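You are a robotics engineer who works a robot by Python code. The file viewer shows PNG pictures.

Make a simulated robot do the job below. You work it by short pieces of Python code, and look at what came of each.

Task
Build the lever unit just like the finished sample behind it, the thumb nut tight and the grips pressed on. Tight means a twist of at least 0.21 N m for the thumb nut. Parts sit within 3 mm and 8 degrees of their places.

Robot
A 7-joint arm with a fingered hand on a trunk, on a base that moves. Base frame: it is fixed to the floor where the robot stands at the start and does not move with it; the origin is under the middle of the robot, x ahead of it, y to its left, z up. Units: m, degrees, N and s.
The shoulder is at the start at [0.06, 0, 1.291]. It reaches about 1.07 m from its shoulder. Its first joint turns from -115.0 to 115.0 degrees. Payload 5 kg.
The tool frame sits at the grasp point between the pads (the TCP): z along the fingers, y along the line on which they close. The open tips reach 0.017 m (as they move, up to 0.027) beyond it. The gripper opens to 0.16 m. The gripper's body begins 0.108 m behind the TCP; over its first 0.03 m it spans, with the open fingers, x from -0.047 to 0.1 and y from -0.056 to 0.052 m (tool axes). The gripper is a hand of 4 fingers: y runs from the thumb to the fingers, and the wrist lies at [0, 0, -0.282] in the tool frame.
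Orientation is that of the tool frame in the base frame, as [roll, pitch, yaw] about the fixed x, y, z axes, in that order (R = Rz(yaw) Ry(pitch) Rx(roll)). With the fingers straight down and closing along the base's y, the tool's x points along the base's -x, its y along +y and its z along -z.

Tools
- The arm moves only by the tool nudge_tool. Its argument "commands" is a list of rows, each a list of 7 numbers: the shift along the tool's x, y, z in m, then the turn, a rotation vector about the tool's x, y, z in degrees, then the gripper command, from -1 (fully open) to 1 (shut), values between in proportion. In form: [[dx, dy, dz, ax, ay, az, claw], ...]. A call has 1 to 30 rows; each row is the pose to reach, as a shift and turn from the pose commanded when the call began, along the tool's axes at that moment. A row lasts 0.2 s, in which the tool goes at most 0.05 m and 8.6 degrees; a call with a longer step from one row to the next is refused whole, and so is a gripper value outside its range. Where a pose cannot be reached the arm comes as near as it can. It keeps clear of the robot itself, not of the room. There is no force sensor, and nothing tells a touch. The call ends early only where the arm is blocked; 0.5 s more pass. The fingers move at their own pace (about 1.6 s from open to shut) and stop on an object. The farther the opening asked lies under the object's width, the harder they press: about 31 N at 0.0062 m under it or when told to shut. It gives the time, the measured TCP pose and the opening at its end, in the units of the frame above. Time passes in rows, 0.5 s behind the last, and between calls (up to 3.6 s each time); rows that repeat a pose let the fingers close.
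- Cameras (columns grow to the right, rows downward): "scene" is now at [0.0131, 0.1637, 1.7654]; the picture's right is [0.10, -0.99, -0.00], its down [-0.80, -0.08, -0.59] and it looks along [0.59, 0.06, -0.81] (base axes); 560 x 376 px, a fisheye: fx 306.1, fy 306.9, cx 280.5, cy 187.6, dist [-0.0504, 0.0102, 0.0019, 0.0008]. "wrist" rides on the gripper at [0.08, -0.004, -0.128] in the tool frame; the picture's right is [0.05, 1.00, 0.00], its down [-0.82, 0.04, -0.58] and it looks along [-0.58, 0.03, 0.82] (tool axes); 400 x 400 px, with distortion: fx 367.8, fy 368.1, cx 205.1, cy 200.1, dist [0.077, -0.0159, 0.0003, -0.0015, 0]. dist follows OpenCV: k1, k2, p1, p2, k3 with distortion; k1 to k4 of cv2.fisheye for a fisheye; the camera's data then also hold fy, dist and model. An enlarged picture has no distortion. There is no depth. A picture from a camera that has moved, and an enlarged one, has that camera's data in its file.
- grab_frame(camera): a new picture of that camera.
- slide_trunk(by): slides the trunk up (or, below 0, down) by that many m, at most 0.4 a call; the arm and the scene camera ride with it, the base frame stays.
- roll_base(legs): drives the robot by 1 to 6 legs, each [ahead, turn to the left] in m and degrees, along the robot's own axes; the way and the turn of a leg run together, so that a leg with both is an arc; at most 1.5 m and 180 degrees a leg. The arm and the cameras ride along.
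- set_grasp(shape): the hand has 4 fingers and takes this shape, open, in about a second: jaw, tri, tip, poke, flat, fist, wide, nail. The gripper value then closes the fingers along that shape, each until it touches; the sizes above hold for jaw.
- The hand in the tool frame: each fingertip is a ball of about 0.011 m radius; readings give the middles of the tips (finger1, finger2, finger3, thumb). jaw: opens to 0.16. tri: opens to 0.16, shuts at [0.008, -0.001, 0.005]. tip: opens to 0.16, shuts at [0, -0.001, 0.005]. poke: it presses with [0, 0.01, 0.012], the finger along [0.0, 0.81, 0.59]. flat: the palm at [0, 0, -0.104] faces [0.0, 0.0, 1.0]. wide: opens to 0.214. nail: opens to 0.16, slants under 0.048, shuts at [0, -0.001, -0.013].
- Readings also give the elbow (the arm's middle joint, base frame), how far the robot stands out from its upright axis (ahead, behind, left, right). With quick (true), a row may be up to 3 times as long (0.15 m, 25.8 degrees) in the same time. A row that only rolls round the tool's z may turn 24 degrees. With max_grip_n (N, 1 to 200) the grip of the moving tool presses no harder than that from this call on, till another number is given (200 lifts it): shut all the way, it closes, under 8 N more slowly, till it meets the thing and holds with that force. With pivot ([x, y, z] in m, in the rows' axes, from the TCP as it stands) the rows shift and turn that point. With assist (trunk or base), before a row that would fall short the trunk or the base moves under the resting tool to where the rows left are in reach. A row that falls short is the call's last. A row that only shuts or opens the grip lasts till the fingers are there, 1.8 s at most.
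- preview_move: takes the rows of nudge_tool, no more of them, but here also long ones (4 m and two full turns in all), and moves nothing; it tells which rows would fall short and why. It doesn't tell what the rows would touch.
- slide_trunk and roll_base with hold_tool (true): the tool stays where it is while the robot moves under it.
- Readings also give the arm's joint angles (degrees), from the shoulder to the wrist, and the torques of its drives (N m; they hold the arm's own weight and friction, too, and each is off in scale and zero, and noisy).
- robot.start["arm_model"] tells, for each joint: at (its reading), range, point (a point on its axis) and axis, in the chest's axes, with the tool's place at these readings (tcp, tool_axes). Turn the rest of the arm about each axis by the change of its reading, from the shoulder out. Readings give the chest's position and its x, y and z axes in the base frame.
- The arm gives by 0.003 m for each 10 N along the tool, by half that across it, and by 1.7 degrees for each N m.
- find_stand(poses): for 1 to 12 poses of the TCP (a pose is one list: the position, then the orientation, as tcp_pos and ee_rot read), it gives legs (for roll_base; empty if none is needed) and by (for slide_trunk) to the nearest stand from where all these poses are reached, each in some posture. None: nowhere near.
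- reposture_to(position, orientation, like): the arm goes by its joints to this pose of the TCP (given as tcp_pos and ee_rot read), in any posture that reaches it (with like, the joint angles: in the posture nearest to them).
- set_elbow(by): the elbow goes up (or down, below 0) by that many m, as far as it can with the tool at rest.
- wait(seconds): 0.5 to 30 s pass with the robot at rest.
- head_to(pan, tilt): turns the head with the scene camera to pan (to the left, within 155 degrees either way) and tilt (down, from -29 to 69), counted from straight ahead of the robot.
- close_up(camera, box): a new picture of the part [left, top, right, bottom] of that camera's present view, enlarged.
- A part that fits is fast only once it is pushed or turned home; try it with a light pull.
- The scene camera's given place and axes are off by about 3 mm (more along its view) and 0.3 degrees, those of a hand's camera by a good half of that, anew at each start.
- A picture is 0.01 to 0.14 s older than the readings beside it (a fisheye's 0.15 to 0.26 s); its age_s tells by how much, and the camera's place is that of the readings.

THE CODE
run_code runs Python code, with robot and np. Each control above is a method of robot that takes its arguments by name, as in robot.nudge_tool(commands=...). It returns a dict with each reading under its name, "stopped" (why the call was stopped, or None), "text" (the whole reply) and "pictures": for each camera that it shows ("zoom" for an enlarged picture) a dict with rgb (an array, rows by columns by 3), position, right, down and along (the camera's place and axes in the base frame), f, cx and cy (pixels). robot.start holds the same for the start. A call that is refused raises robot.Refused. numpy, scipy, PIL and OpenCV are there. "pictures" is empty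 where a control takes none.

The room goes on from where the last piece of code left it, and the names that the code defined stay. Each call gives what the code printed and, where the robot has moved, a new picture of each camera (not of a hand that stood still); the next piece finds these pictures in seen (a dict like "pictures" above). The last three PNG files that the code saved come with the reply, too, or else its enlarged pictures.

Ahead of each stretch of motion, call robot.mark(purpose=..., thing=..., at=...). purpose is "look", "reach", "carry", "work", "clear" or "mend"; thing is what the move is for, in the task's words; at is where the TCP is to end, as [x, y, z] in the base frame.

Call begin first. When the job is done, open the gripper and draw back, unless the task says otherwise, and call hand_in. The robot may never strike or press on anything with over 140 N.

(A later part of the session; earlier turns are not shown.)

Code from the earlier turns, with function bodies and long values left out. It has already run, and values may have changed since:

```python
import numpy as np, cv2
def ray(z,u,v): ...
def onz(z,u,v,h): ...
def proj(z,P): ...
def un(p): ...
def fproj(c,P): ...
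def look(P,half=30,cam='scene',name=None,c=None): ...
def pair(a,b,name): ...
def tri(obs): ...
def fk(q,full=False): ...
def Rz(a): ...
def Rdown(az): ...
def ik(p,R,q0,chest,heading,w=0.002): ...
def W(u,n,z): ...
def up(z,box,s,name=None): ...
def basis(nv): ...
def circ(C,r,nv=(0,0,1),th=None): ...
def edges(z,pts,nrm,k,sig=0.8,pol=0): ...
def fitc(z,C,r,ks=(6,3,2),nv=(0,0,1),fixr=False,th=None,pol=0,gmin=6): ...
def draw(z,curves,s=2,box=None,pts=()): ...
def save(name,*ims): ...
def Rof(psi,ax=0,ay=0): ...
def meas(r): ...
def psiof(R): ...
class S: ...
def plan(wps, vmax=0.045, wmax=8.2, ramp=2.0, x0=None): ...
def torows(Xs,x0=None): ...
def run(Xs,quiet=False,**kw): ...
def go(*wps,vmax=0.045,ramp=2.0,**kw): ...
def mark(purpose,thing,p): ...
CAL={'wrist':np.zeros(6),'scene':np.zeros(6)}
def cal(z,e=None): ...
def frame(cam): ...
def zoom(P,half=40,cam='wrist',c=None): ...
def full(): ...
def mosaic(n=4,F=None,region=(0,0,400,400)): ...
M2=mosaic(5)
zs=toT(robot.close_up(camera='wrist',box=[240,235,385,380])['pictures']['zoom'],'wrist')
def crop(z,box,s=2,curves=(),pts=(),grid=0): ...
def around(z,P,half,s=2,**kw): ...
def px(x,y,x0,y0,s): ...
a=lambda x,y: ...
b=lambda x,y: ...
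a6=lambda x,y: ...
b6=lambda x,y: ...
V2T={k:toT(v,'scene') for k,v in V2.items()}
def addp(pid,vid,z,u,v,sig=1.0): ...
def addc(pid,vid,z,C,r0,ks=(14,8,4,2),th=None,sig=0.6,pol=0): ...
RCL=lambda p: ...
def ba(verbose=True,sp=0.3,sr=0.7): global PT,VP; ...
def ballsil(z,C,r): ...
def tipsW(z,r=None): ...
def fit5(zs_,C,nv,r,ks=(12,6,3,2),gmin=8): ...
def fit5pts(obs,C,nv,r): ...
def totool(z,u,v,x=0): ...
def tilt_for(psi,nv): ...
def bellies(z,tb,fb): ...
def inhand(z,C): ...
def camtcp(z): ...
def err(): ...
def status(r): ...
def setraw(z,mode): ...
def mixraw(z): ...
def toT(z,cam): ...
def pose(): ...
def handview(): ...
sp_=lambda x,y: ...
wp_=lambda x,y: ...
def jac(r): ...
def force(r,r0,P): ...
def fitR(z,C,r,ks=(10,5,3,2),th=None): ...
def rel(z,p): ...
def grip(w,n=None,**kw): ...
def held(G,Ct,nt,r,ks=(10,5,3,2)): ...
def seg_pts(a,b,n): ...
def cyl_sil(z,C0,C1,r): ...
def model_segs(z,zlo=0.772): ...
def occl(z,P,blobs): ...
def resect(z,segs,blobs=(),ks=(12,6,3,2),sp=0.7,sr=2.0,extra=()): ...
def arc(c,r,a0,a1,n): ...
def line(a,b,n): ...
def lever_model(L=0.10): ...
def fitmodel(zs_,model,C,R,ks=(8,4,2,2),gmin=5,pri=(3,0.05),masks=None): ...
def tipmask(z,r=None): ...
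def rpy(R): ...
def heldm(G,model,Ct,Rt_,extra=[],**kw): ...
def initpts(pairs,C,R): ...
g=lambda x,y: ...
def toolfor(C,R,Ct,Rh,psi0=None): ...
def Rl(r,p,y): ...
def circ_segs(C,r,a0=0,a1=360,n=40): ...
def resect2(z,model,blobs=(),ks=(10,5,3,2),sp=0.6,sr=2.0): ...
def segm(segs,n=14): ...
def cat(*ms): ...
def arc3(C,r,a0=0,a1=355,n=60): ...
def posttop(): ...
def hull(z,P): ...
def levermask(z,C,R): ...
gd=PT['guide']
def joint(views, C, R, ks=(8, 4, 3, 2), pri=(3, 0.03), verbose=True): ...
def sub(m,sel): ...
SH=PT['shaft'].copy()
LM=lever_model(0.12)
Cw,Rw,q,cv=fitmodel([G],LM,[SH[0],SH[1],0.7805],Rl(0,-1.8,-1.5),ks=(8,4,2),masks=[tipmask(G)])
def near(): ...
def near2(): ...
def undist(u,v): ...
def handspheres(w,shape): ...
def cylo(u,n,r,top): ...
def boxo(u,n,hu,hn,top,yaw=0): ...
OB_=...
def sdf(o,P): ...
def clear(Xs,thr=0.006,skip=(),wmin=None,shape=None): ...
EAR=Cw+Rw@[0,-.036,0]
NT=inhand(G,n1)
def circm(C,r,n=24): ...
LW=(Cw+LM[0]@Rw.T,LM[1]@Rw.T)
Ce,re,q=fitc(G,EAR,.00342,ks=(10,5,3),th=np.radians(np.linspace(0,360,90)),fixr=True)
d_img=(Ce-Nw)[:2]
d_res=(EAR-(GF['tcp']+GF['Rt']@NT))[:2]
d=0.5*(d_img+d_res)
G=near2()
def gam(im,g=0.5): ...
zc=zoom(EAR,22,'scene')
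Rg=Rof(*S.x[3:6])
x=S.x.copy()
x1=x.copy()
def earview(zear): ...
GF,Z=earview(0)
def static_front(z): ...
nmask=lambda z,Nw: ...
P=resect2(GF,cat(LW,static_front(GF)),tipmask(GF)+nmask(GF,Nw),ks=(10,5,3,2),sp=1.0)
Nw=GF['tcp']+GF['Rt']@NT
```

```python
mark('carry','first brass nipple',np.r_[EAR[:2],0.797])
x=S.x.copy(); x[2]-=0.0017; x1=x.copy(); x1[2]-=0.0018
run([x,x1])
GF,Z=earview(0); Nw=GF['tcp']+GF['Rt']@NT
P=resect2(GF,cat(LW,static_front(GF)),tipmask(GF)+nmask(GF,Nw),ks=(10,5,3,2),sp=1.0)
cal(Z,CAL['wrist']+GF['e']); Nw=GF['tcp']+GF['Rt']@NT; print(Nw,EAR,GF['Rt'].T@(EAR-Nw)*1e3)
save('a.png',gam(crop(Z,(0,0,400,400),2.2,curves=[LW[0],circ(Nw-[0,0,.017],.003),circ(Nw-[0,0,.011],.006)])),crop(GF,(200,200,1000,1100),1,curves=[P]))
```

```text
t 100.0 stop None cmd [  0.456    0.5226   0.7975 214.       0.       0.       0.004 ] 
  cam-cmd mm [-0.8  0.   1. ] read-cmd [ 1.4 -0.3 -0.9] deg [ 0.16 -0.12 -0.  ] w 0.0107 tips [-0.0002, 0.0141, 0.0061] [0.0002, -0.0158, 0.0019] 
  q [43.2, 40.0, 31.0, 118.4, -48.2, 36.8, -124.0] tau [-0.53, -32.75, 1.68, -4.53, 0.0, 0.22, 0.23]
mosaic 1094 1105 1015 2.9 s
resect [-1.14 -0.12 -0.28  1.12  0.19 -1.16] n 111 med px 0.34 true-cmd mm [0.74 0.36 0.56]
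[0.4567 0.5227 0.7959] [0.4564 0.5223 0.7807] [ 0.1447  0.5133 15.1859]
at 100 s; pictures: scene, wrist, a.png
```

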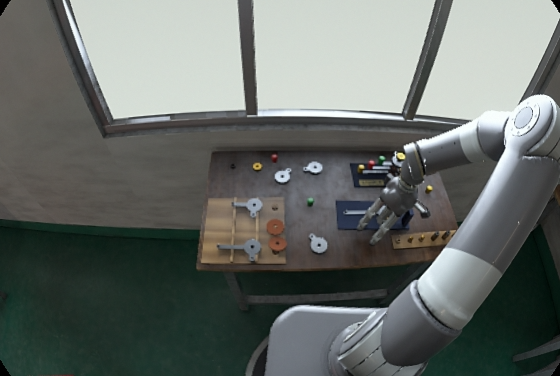

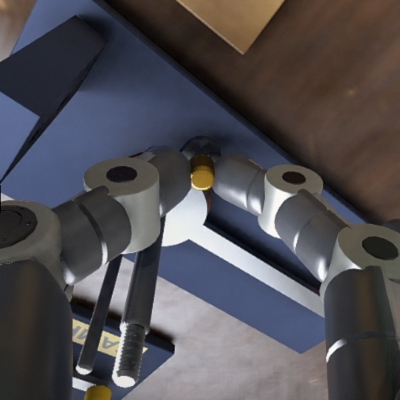

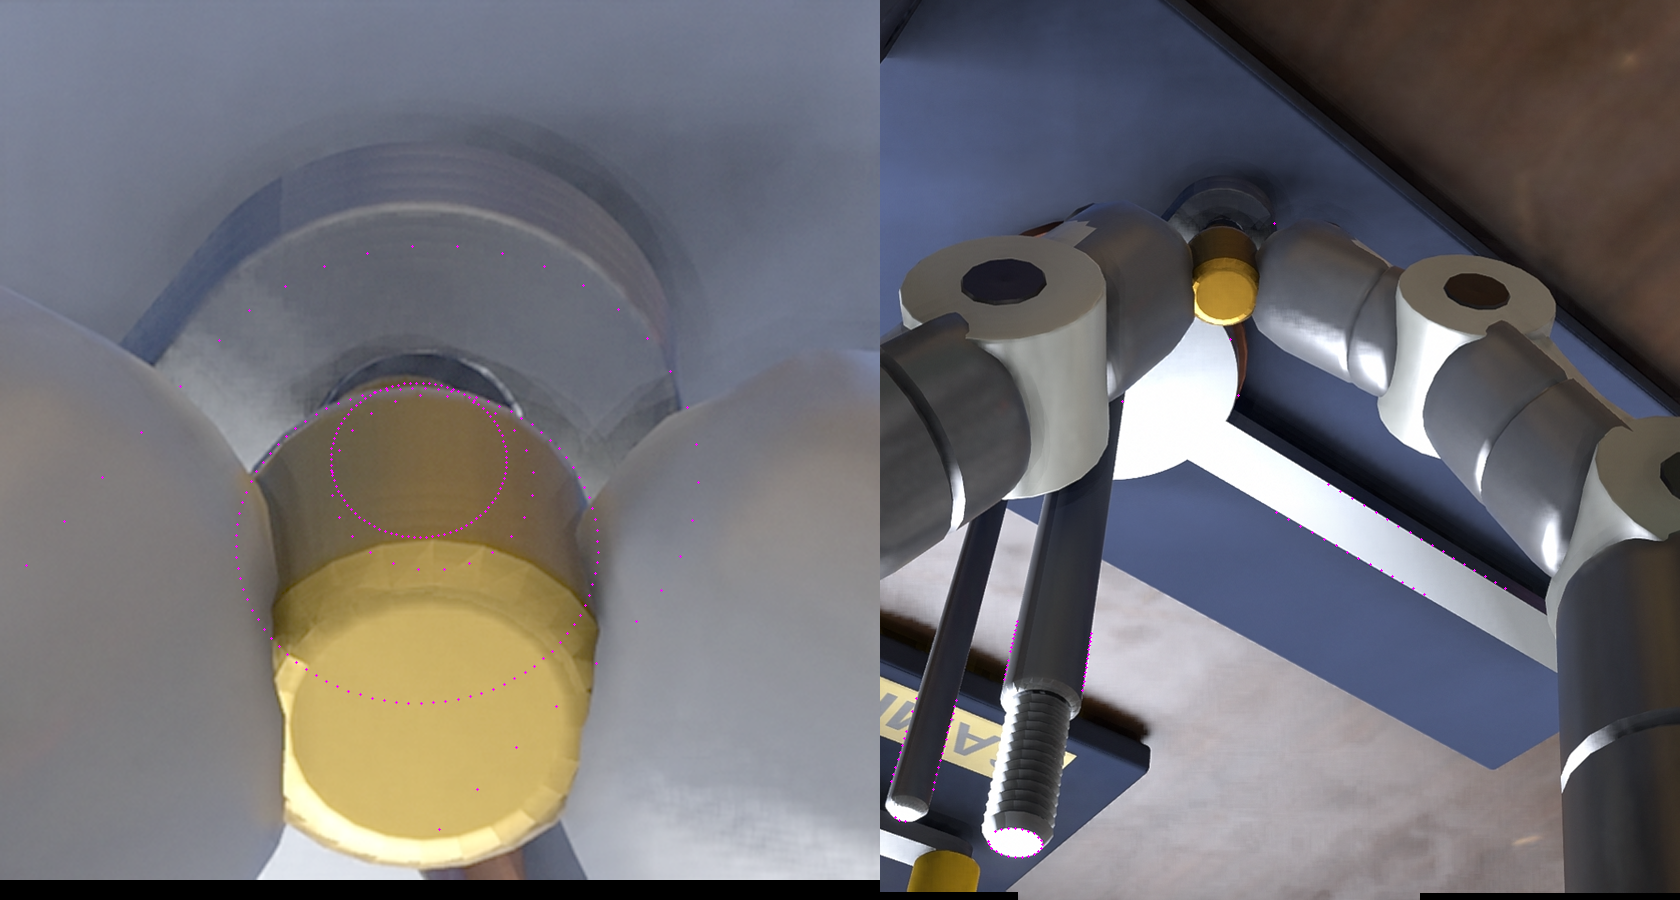

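```python
def pivot_to(x,pt,psi=None,ax=None,ay=None,d=(0,0,0)):
    P=x[:3]+Rof(*x[3:6])@pt; y=x.copy()
    if psi is not None: y[3]=psi
    if ax is not None: y[4]=ax
    if ay is not None: y[5]=ay
    y[:3]=P+d-Rof(*y[3:6])@pt; return y
pt=NT+[0,0,0.018]
xs=[pivot_to(S.x,pt,214-10*t,7*t,d=np.array([0,0,dz])) for t,dz in ((.2,.0005),(.5,0.0005),(.8,-.0005),(1,-.002),(1,-.0035))]
clear(xs,wmin=.012); x=xs[-1].copy(); x[6]=.02; clear(x); print(xs[-1])
R=Rof(*x[3:6]); print('thumb nail',x[:3]+R@[0,-.027,.019],'corner',x[:3]+R@[-.008,-.027,.018],'finger nail',x[:3]+R@[0,.022,.019])
```

```text
clear: {'post': (np.float64(4.6), 't2', 4.0), 'shaft': (np.float64(5.3), 't1', 0.0), 'stack': (np.float64(-2.1), 't0', 4.0), 'plate': (np.float64(-0.0), 's3_0', 4.0)} rows 5
clear: {'plate': (np.float64(-0.0), 's3_0', 0.0), 'post': (np.float64(3.0), 't2', 0.0), 'stack': (np.float64(-1.5), 't0', 0.0)} rows 1
[  0.4538   0.5216   0.7939 204.       7.       0.       0.004 ]
thumb nail [0.4804 0.5334 0.7783] corner [0.477  0.5407 0.7793] finger nail [0.4359 0.5136 0.7723]
at 100 s; pictures: none, as the robot has not moved
```

```python
xs=[pivot_to(S.x,pt,214-11*t,6*t,d=np.array([0,0,dz])) for t,dz in ((.2,.0008),(.5,0.0008),(.8,0),(1,-.0015),(1,-.003))]
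run(xs)
GF,Z=earview(0); Nw=GF['tcp']+GF['Rt']@NT
P=resect2(GF,cat(LW,static_front(GF)),tipmask(GF)+nmask(GF,Nw),ks=(14,8,4,2),sp=1.0)
cal(Z,CAL['wrist']+GF['e']); Nw=GF['tcp']+GF['Rt']@NT; print(Nw,EAR)
save('a.png',gam(crop(Z,(0,0,400,400),2.2,curves=[LW[0],circ(Nw,.0045)])),crop(GF,(200,200,1000,1100),1,curves=[LW[0]]))
```

```text
t 101.3 stop None cmd [  0.4541   0.5218   0.7944 203.       6.       0.       0.004 ] 
  cam-cmd mm [-0.4  0.9  1.2] read-cmd [ 0.4 -0.9  0.7] deg [ 0.18 -0.04  0.08] w 0.0108 tips [-0.0002, 0.0141, 0.0061] [0.0002, -0.0158, 0.0019] 
  q [33.4, 36.4, 22.3, 122.3, -51.2, 29.2, -102.3] tau [0.05, -29.73, 0.39, -3.63, 0.01, 0.42, 0.17]
mosaic 1094 1105 1015 2.6 s
resect [ -4.75  -0.08   0.35  -4.6   23.4  -14.99] n 126 med px 0.54 true-cmd mm [0.65 1.68 0.78]
[0.4549 0.5233 0.793 ] [0.4564 0.5223 0.7807]
at 101 s; pictures: scene, wrist, a.png
```

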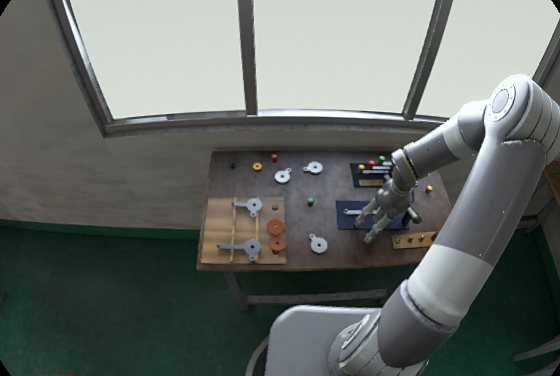

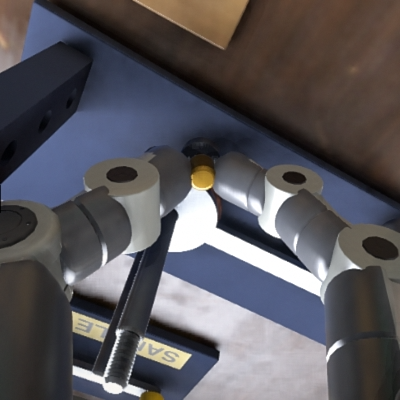

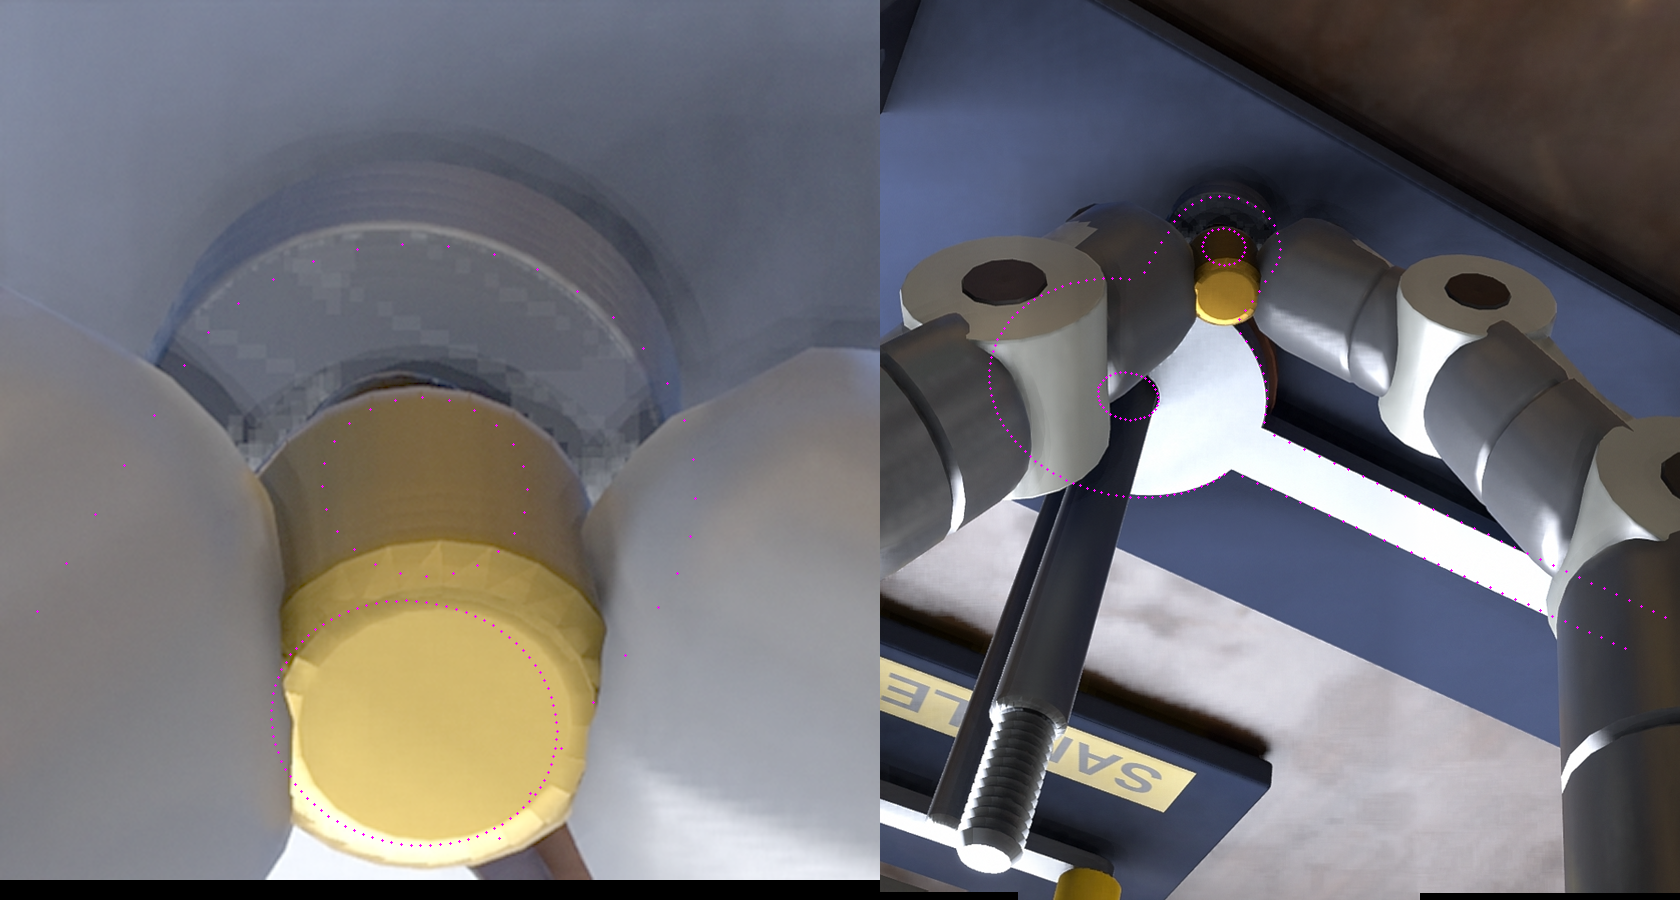

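```python
GF=mosaic(4)
P=resect2(GF,cat(circm(SH,.00297),segm(cyl_sil(GF,np.r_[SH[:2],.81],np.r_[SH[:2],.847],.005)),segm([(PT['pl-+'],PT['pl++'])],30)),tipmask(GF),ks=(10,5,3,2),sp=0.6)
Nw=GF['tcp']+GF['Rt']@NT
C_,R_,q,cv=fitmodel([GF],LM,Cw,Rl(4,-1,-1.5),ks=(10,6,3,2),masks=[tipmask(GF)+nmask(GF,Nw)]); print(C_,rpy(R_),q,'ear',C_+R_@[0,-.036,0],'nipple top',Nw,'tip',GF['tcp']+GF['Rt']@(NT+[0,0,.018]))
save('a.png',gam(crop(GF,(350,400,1250,1100),1.5,curves=[cv]),0.6))
save('b.png',gam(crop(M2,(1130,1110,1330,1420),3.5),0.6),gam(crop(zs,(0,0,400,400),2),0.6))
print(force(S.log[-1][1],S.log[-3][1],Nw-[0,0,.018]),force(S.log[-2][1],S.log[-3][1],Nw-[0,0,.018]),force(S.log[-4][1],S.log[-5][1],Nw-[0,0,.018]))
```

```text
mosaic 1428 1443 1328 6.6 s
resect [-0.74  0.19 -0.67  0.1   0.33 -0.27] n 70 med px 0.16 true-cmd mm [0.48 0.51 1.32]
[0.4581 0.558  0.7794] [ 0.17 -0.09 -1.68] 0.9375 ear [0.457  0.522  0.7793] nipple top [0.4547 0.5222 0.7936] tip [0.4564 0.5229 0.7757]
(array([-0.8,  0.5,  7.3]), array([-0.6, -0.3, -1.4, -0.3,  0.7, -0.1,  1.3])) (array([0.4, 0.1, 1.2]), array([-0.7, -0.7, -1.1,  0.3,  0.3, -0.2,  2. ])) (array([0.5, 0.2, 4.6]), array([-0.2, -0.5,  0. ,  0.6, -0.3, -0.2, -0.9]))
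at 101 s; pictures: a.png, b.png
```

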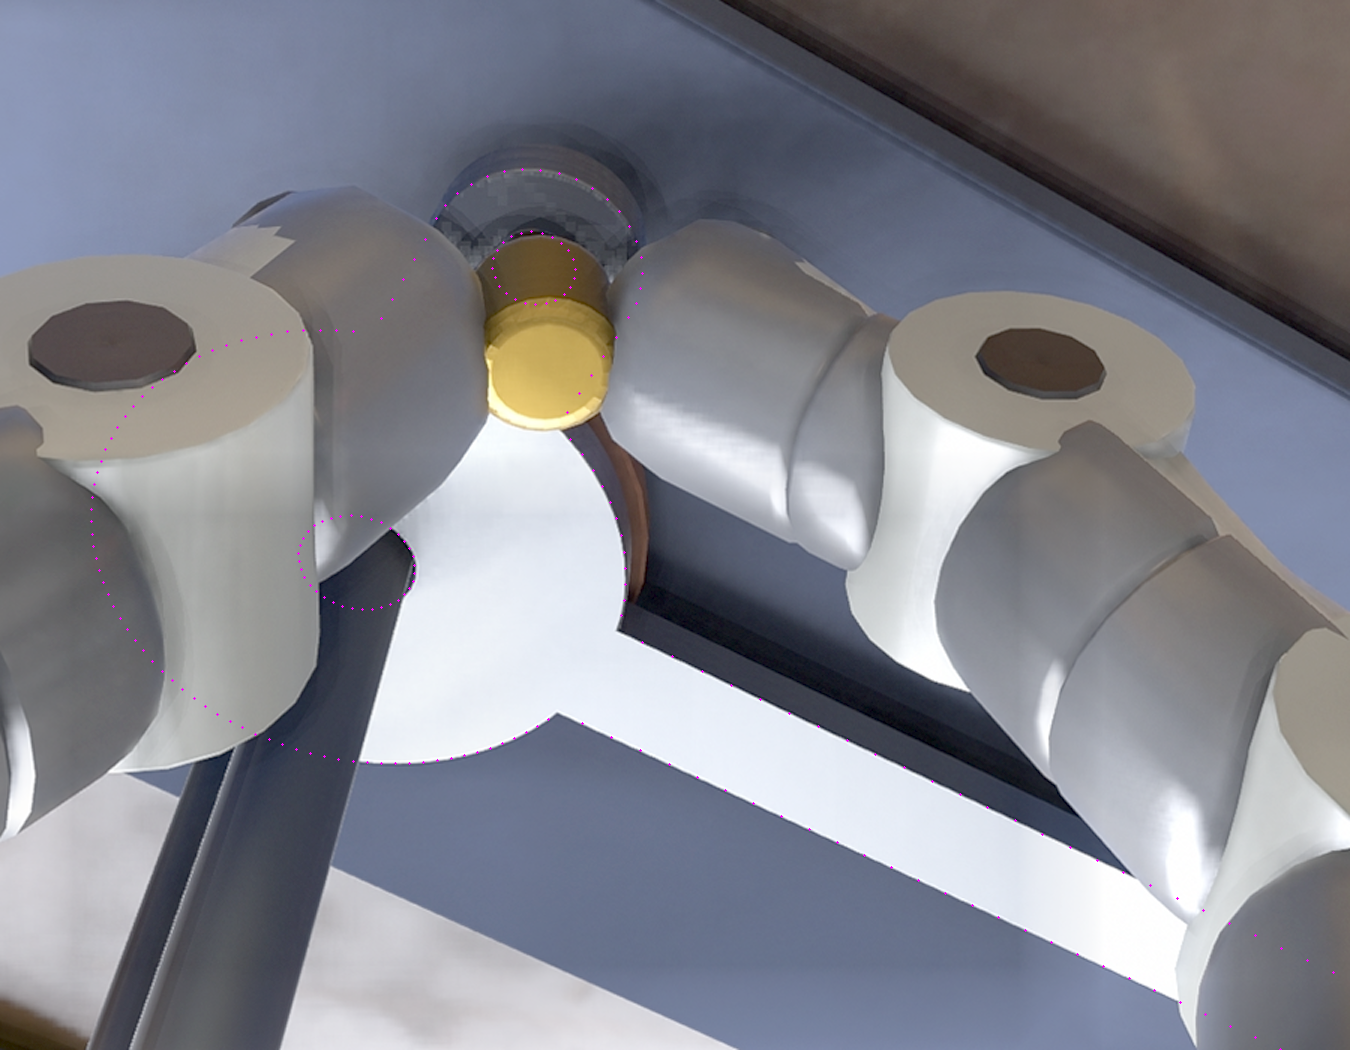

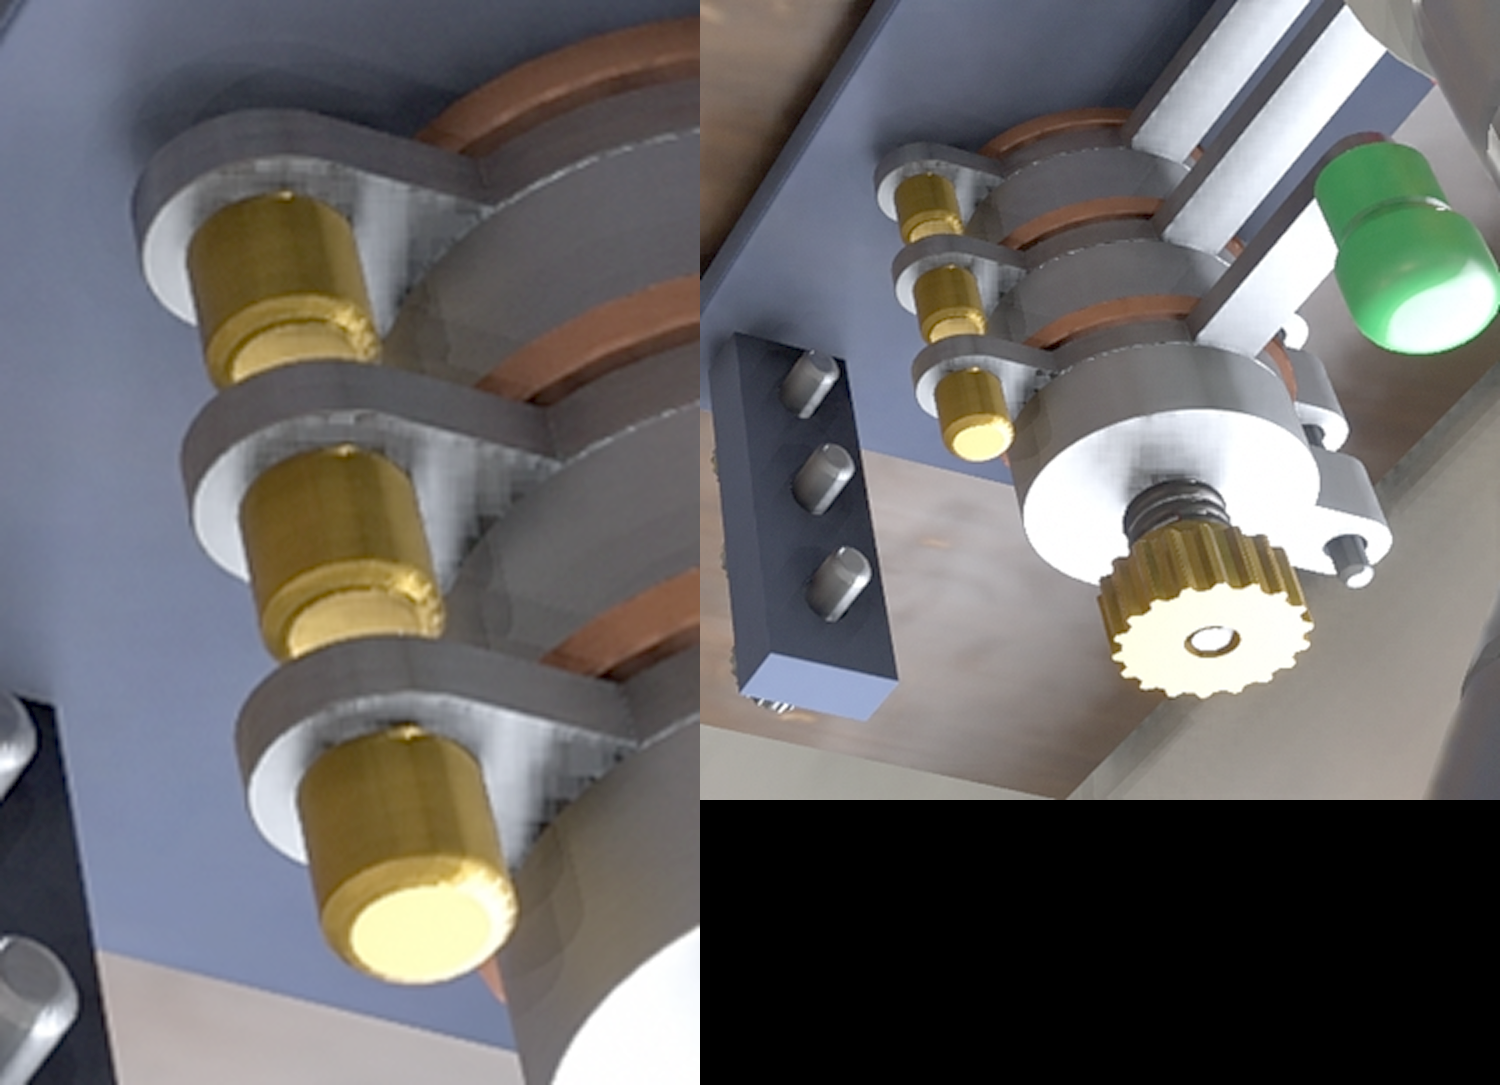

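```python
mark('clear','first brass nipple',S.x[:3]+[0,0,0.02])
x=S.x.copy(); x[2]+=0.0025; x1=x.copy(); x1[6]=0.021
run([x,x1])
GF=mosaic(3)
C_,R_,q,cv=fitmodel([GF],LM,Cw,Rl(0,-1.5,-1.5),ks=(10,6,3,2),masks=[tipmask(GF)+nmask(GF,Nw)]); E_=C_+R_@[0,-.036,0]; print(C_,rpy(R_),q)
save('a.png',gam(crop(GF,(300,300,900,800),2,curves=[circ(E_+[0,0,.011],.0045),circ(E_,.006)]),0.6))
```

```text
t 102.7 stop None cmd [  0.4541   0.5218   0.7969 203.       6.       0.       0.021 ] 
  cam-cmd mm [0.7 0.3 0. ] read-cmd [ 0.3 -0.9 -1.9] deg [-0.02 -0.07  0.17] w 0.0204 tips [-0.0005, 0.0199, 0.0065] [0.0003, -0.022, 0.0034] 
  q [33.7, 36.5, 22.5, 122.1, -51.1, 29.6, -102.8] tau [0.05, -33.11, 1.36, -5.39, -0.05, 0.07, 0.04]
mosaic 1094 1105 1015 3.5 s
[0.4577 0.5584 0.781 ] [ 0.81 -2.15 -1.21] 0.9596774193548387
at 103 s; pictures: scene, wrist, a.png
```

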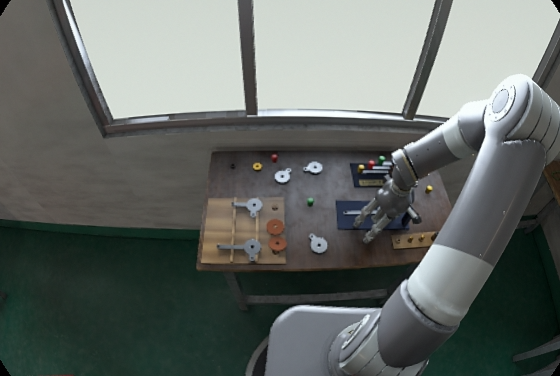

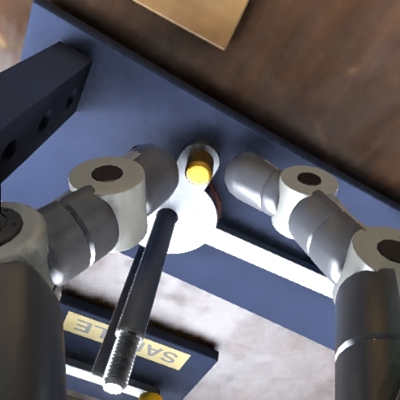

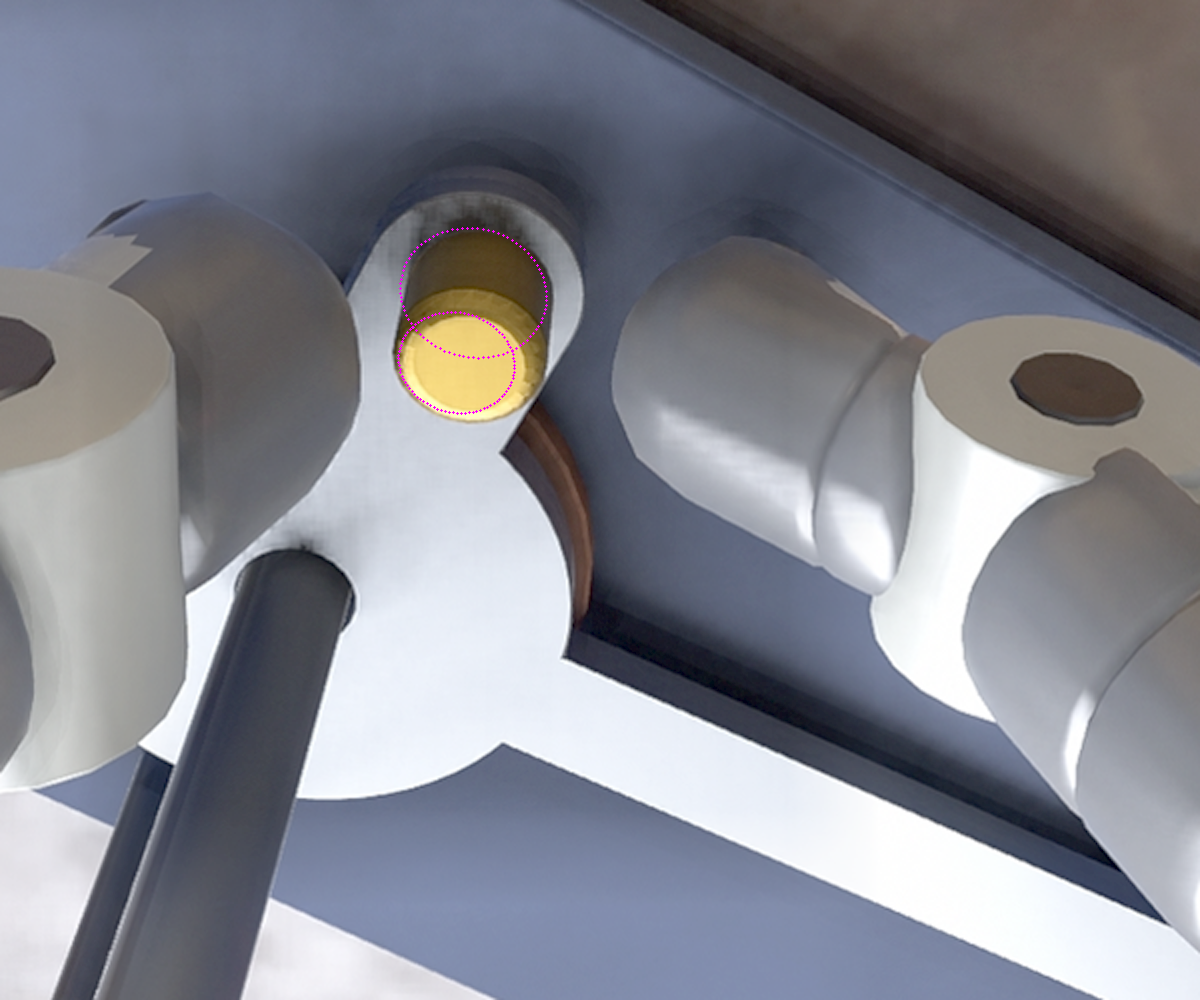

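```python
for z in V2T.values(): cal(z)
def tabdir(z,c,t,hz=0.776):
    a_,b_=onz(z,*c,hz),onz(z,*t,hz); return a_,np.degrees(np.arctan2(*(b_-a_)[1::-1])),np.linalg.norm(b_-a_)
print('sp3',tabdir(V2T['sp3'],(274,287),(224,226)),'sp2',tabdir(V2T['nut'],(451,362),(493.5,320)),'sp1',tabdir(V2T['sp1'],(277,293),(211,305)))
OB_['n1']=cylo(*EAR[:2],.006,.792)
s3=PT['sp3']
X=plan([dict(d=[-0.004,-0.004,0.04],ax=2,psi=210,v=0.02,r=0.02),dict(p=[0.33,0.47,0.85],ax=0,psi=220,w=0.05,r=0.05),dict(p=[s3[0],s3[1],0.815],psi=231,w=0.062)])
clear(X); clear(np.r_[s3[:2],0.7815,231,0,0,0.05])
mark('reach','first spacer',[s3[0],s3[1],0.815])
run(X)
def spacer_model():
    ps=[arc((0,0),.02497,22,338,80),arc((0,0),.00545,0,350,36),arc((.035,0),.0036,0,345,24),arc((.035,0),.008,-90,90,16),line((.026,.008,0),(.035,.008,0),5),line((.026,-.008,0),(.035,-.008,0),5)]
    return np.vstack([p[0] for p in ps]),np.vstack([p[1] for p in ps])
SM=spacer_model()
G=mosaic(4); C,q=fitR(G,np.r_[s3[:2],0.776],.02497); print(C,q)
Cs,Rs,q,cv=fitmodel([G],SM,C,Rz(127),ks=(10,5,3,2),masks=[tipmask(G)]); print(Cs,rpy(Rs),q)
save('a.png',crop(G,(300,100,1200,900),1.5,curves=[cv]))
```

```text
sp3 (array([0.2315, 0.4502, 0.776 ]), np.float64(123.73154006761345), np.float64(0.03469389734391449)) sp2 (array([0.1259, 0.7076, 0.776 ]), np.float64(50.99056286636806), np.float64(0.0346828362242018)) sp1 (array([0.2414, 0.7484, 0.776 ]), np.float64(-167.0603875533961), np.float64(0.0350353289676643))
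clear: {'stack': (np.float64(5.6), 't0', 0.0), 'n1': (np.float64(1.9), 't0', 0.0), 'shaft': (np.float64(3.7), 't1', 2.0)} rows 9
clear: {'table': (np.float64(1.5), 't0', 0.0), 'sp3': (np.float64(-1.7), 't0', 0.0)} rows 1
t 105.0 stop None cmd [  0.2317   0.4509   0.815  231.       0.       0.       0.062 ] 
  cam-cmd mm [0.4 0.9 0.9] read-cmd [ 0.9 -0.6 -1.5] deg [-0.07 -0.18 -0.  ] w 0.061 tips [-0.0001, 0.0414, 0.0061] [0.0001, -0.0432, 0.0038] 
  q [19.8, 29.7, 35.4, 136.7, -50.9, 28.6, -101.8] tau [0.26, -24.39, 1.71, -4.37, -0.03, -0.07, 0.04]
mosaic 1428 1443 1328 6.5 s
[0.2316 0.4507 0.775 ] 0.825
[0.2316 0.4507 0.7752] [ -0.21   0.28 123.3 ] 0.9814814814814815
at 105 s; pictures: scene, wrist, a.png
```

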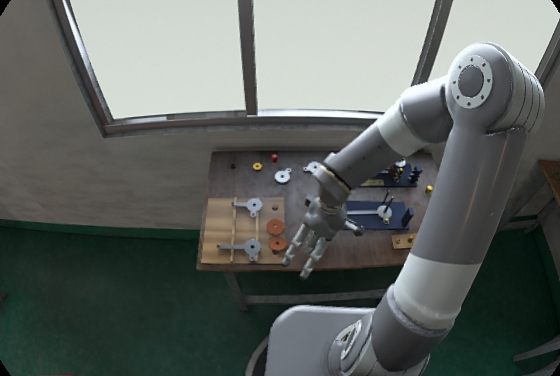

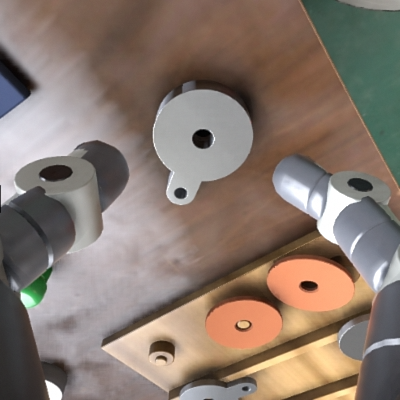

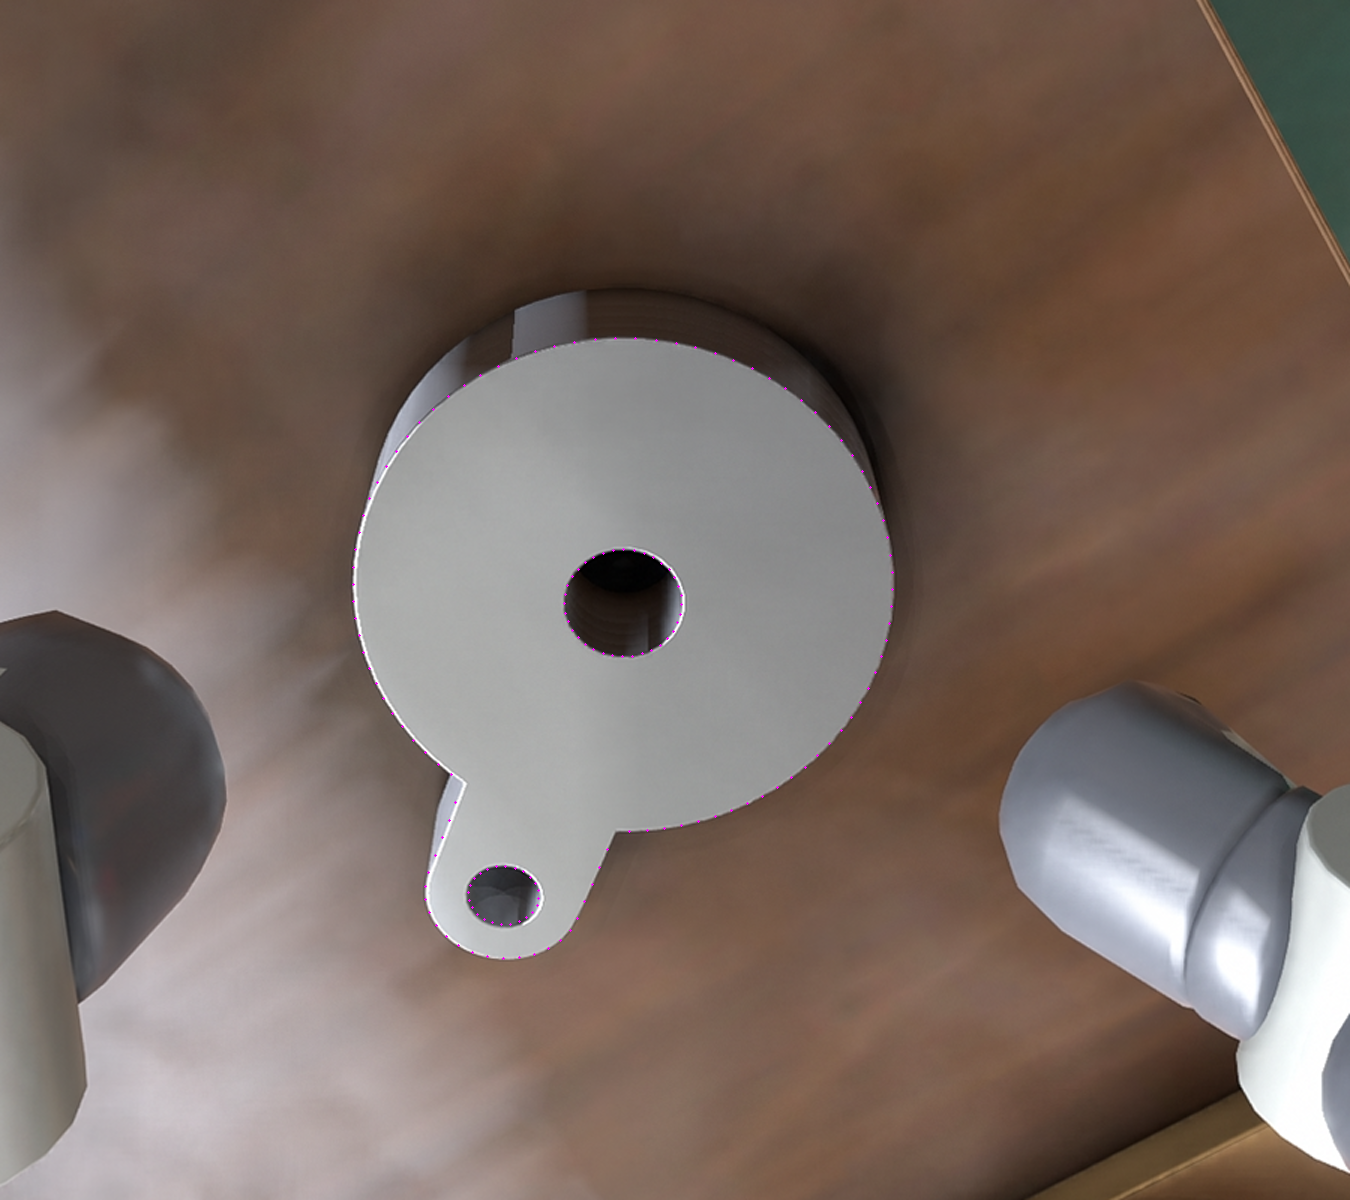

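```python
def bottom_t(z,C,r,a0,a1,ts):
    best=[]
    for t in ts:
        P,T=arc3(C-[0,0,t],r,a0,a1,40); p=proj(z,P); tt=proj(z,P+T*1e-4)-p; N=np.c_[tt[:,1],-tt[:,0]]; N/=np.linalg.norm(N,axis=1)[:,None]
        E,g=edges(z,p,N,2.5); best.append((t,round(np.median(((E-p)*N).sum(1)),2),round(np.median(g),1)))
    return best
print(bottom_t(G,Cs,.025,270,300,[.012,.013,.014,.015]))
Rg=Rof(231); tg=Cs+Rg@np.array([-0.0025,0.0003,-0.0056])
mark('reach','first spacer',tg)
go(dict(p=rel(G,tg),v=0.012))
G=mosaic(3); Ct,Rh,cv=heldm(G,SM,inhand(G,Cs),G['Rt'].T@Rs); print(S.r['fingertips'])
save('a.png',crop(G,(150,150,950,800),1.4,curves=[cv]))
```

```text
[(0.012, np.float64(-1.6), np.float64(0.0)), (0.013, np.float64(-1.03), np.float64(10.1)), (0.014, np.float64(0.39), np.float64(9.8)), (0.015, np.float64(1.27), np.float64(8.9))]
t 106.4 stop None cmd [  0.2293   0.4516   0.7803 231.       0.       0.       0.062 ] 
  cam-cmd mm [-0.9  0.2 -0.5] read-cmd [ 0.3 -1.6 -0.8] deg [-0.07 -0.02 -0.06] w 0.0611 tips [-0.0001, 0.0414, 0.0061] [0.0001, -0.0432, 0.0038] 
  q [13.1, 34.3, 28.3, 135.9, -56.4, 23.4, -93.7] tau [0.28, -29.22, 1.55, -2.73, -0.05, 0.13, 0.12]
mosaic 1094 1105 1015 3.1 s
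in hand [ 0.003  -0.0011  0.0051] world [0.2319 0.4506 0.7749] rpy [ -0.14   0.14 123.35] q 1.0
[[0.0299, 0.1244, -0.0147], [-0.0001, 0.0414, 0.0061], [-0.0294, 0.1246, -0.0148], [0.0001, -0.0432, 0.0038]]
at 106 s; pictures: scene, wrist, a.png
```

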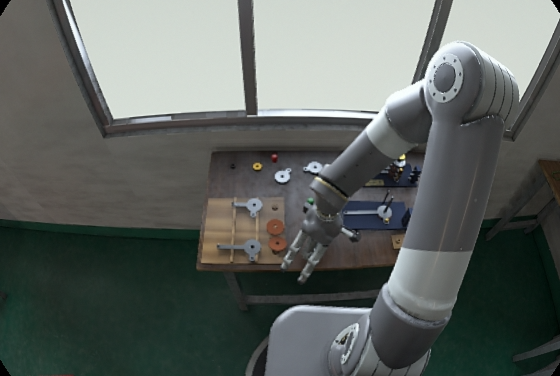

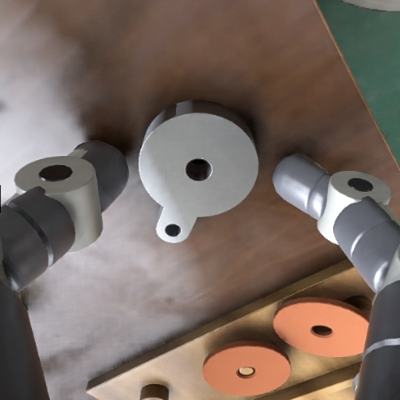

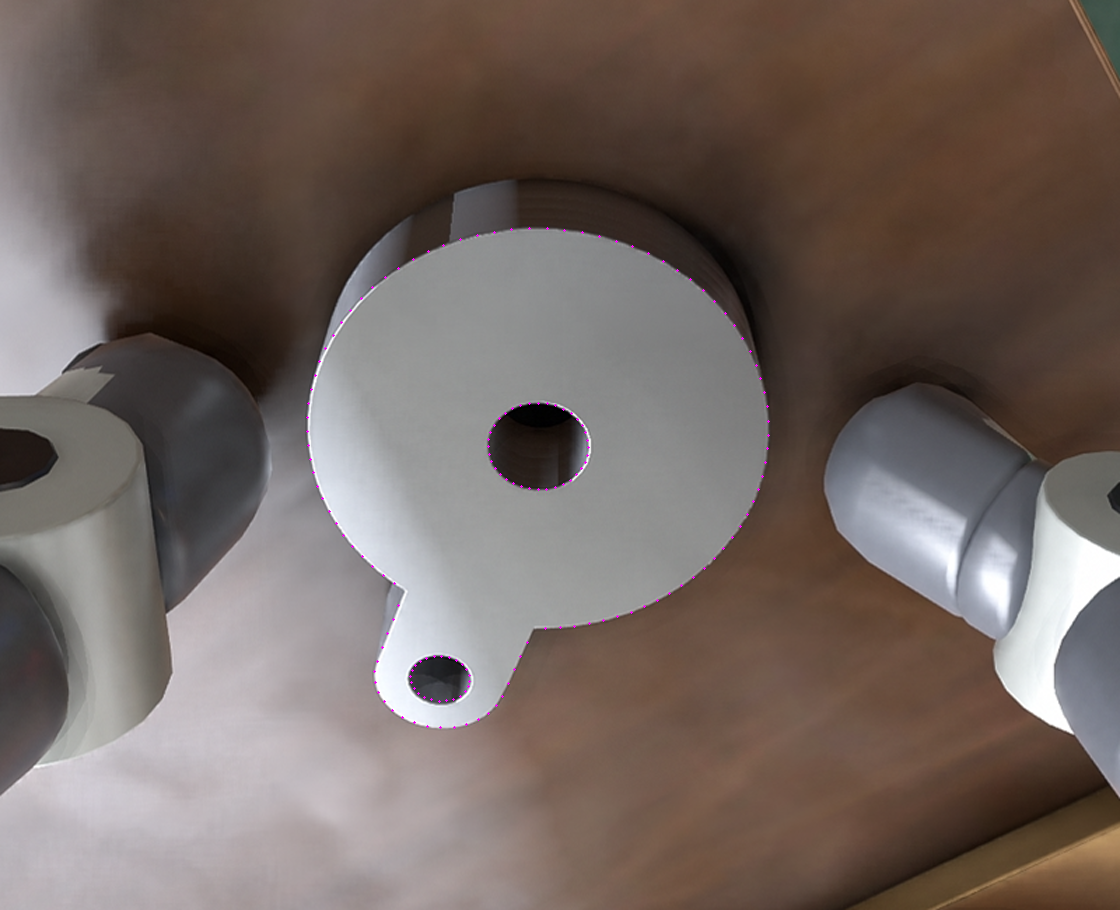

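```python
grip(0.041,20); print(S.r['fingertips'])
G=mosaic(3); Ct,Rh,cv=heldm(G,SM,Ct,Rh)
save('a.png',crop(G,(150,150,950,800),1.2,curves=[cv]))
```

```text
t 107.9 stop None cmd [  0.2293   0.4516   0.7803 231.       0.       0.       0.041 ] 
  cam-cmd mm [-0.8  0.  -0.5] read-cmd [ 0.5 -1.7 -0.8] deg [-0.05 -0.04 -0.03] w 0.0451 tips [0.0009, 0.0302, 0.0061] [0.0002, -0.0351, 0.0045] 
  q [13.1, 34.3, 28.3, 135.9, -56.5, 23.4, -93.6] tau [0.35, -28.2, 1.87, -3.6, 0.02, 0.13, 0.04]
[[0.0298, 0.1096, -0.0027], [0.0009, 0.0302, 0.0061], [-0.03, 0.1102, -0.0029], [0.0002, -0.0351, 0.0045]]
mosaic 1094 1105 1015 3.1 s
in hand [ 0.0028 -0.0011  0.0046] world [0.2317 0.4507 0.7755] rpy [ -0.03   0.56 123.08] q 1.0
at 108 s; pictures: scene, wrist, a.png
```

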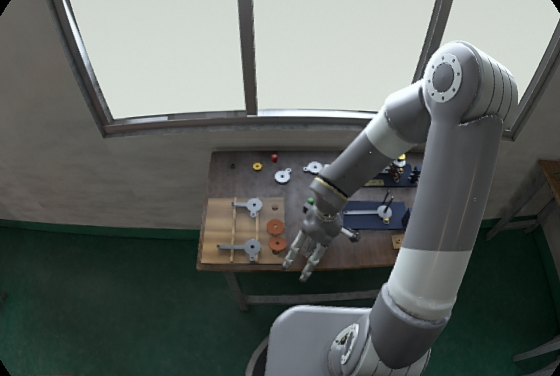

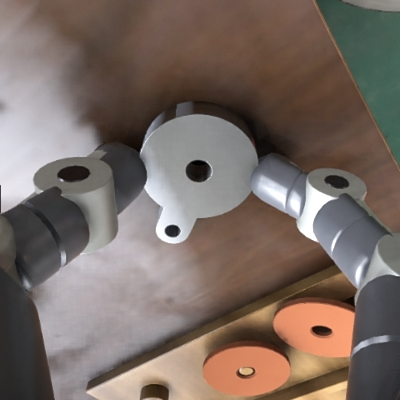

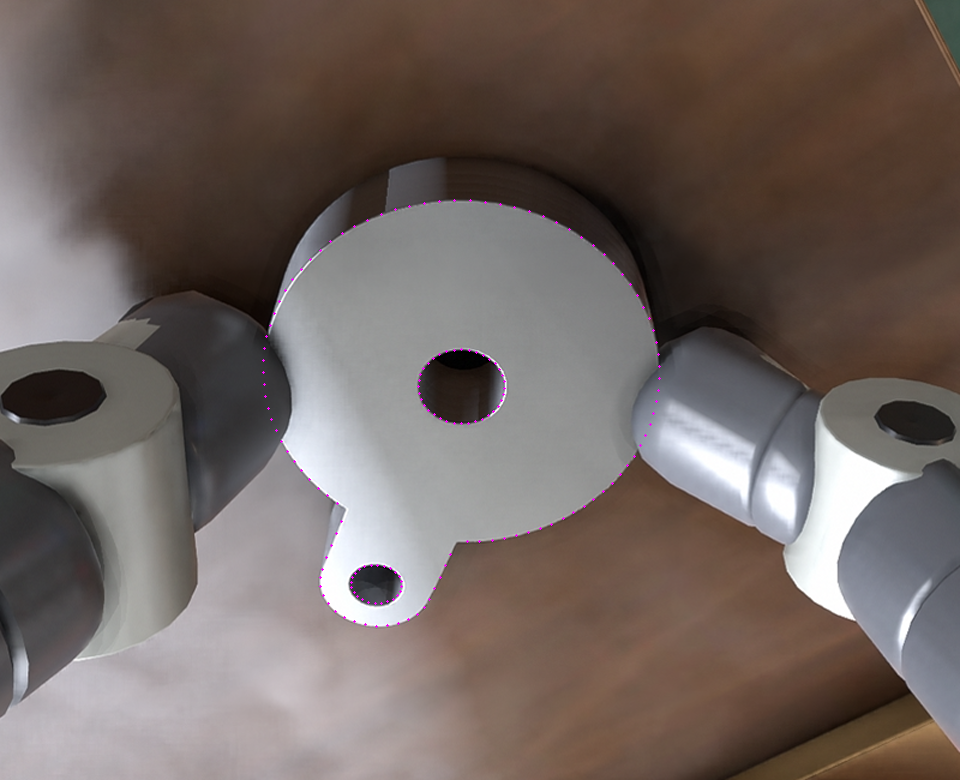

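```python
mark('carry','first spacer',S.x[:3]+[0,0,0.010])
go(dict(d=[0,0,0.010],v=0.004),ramp=1)
G=mosaic(3); Ct,Rh,cv=heldm(G,SM,Ct,Rh,ks=(12,6,3,2))
save('a.png',crop(G,(150,150,950,800),1.2,curves=[cv]))
```

```text
t 109.0 stop None cmd [  0.2293   0.4516   0.7903 231.       0.       0.       0.041 ] 
  cam-cmd mm [-0.8 -0.  -0.7] read-cmd [ 0.3 -1.3 -1.8] deg [-0.02 -0.06 -0.04] w 0.0451 tips [0.0009, 0.0302, 0.0061] [0.0002, -0.0351, 0.0045] 
  q [14.8, 33.1, 30.2, 136.2, -55.0, 24.8, -95.7] tau [0.45, -27.64, 1.56, -3.78, 0.03, 0.11, 0.04]
mosaic 1094 1105 1015 2.9 s
in hand [ 0.0028 -0.0011  0.0046] world [0.2318 0.4507 0.7854] rpy [ -0.04   0.54 123.07] q 1.0
at 109 s; pictures: scene, wrist, a.png
```

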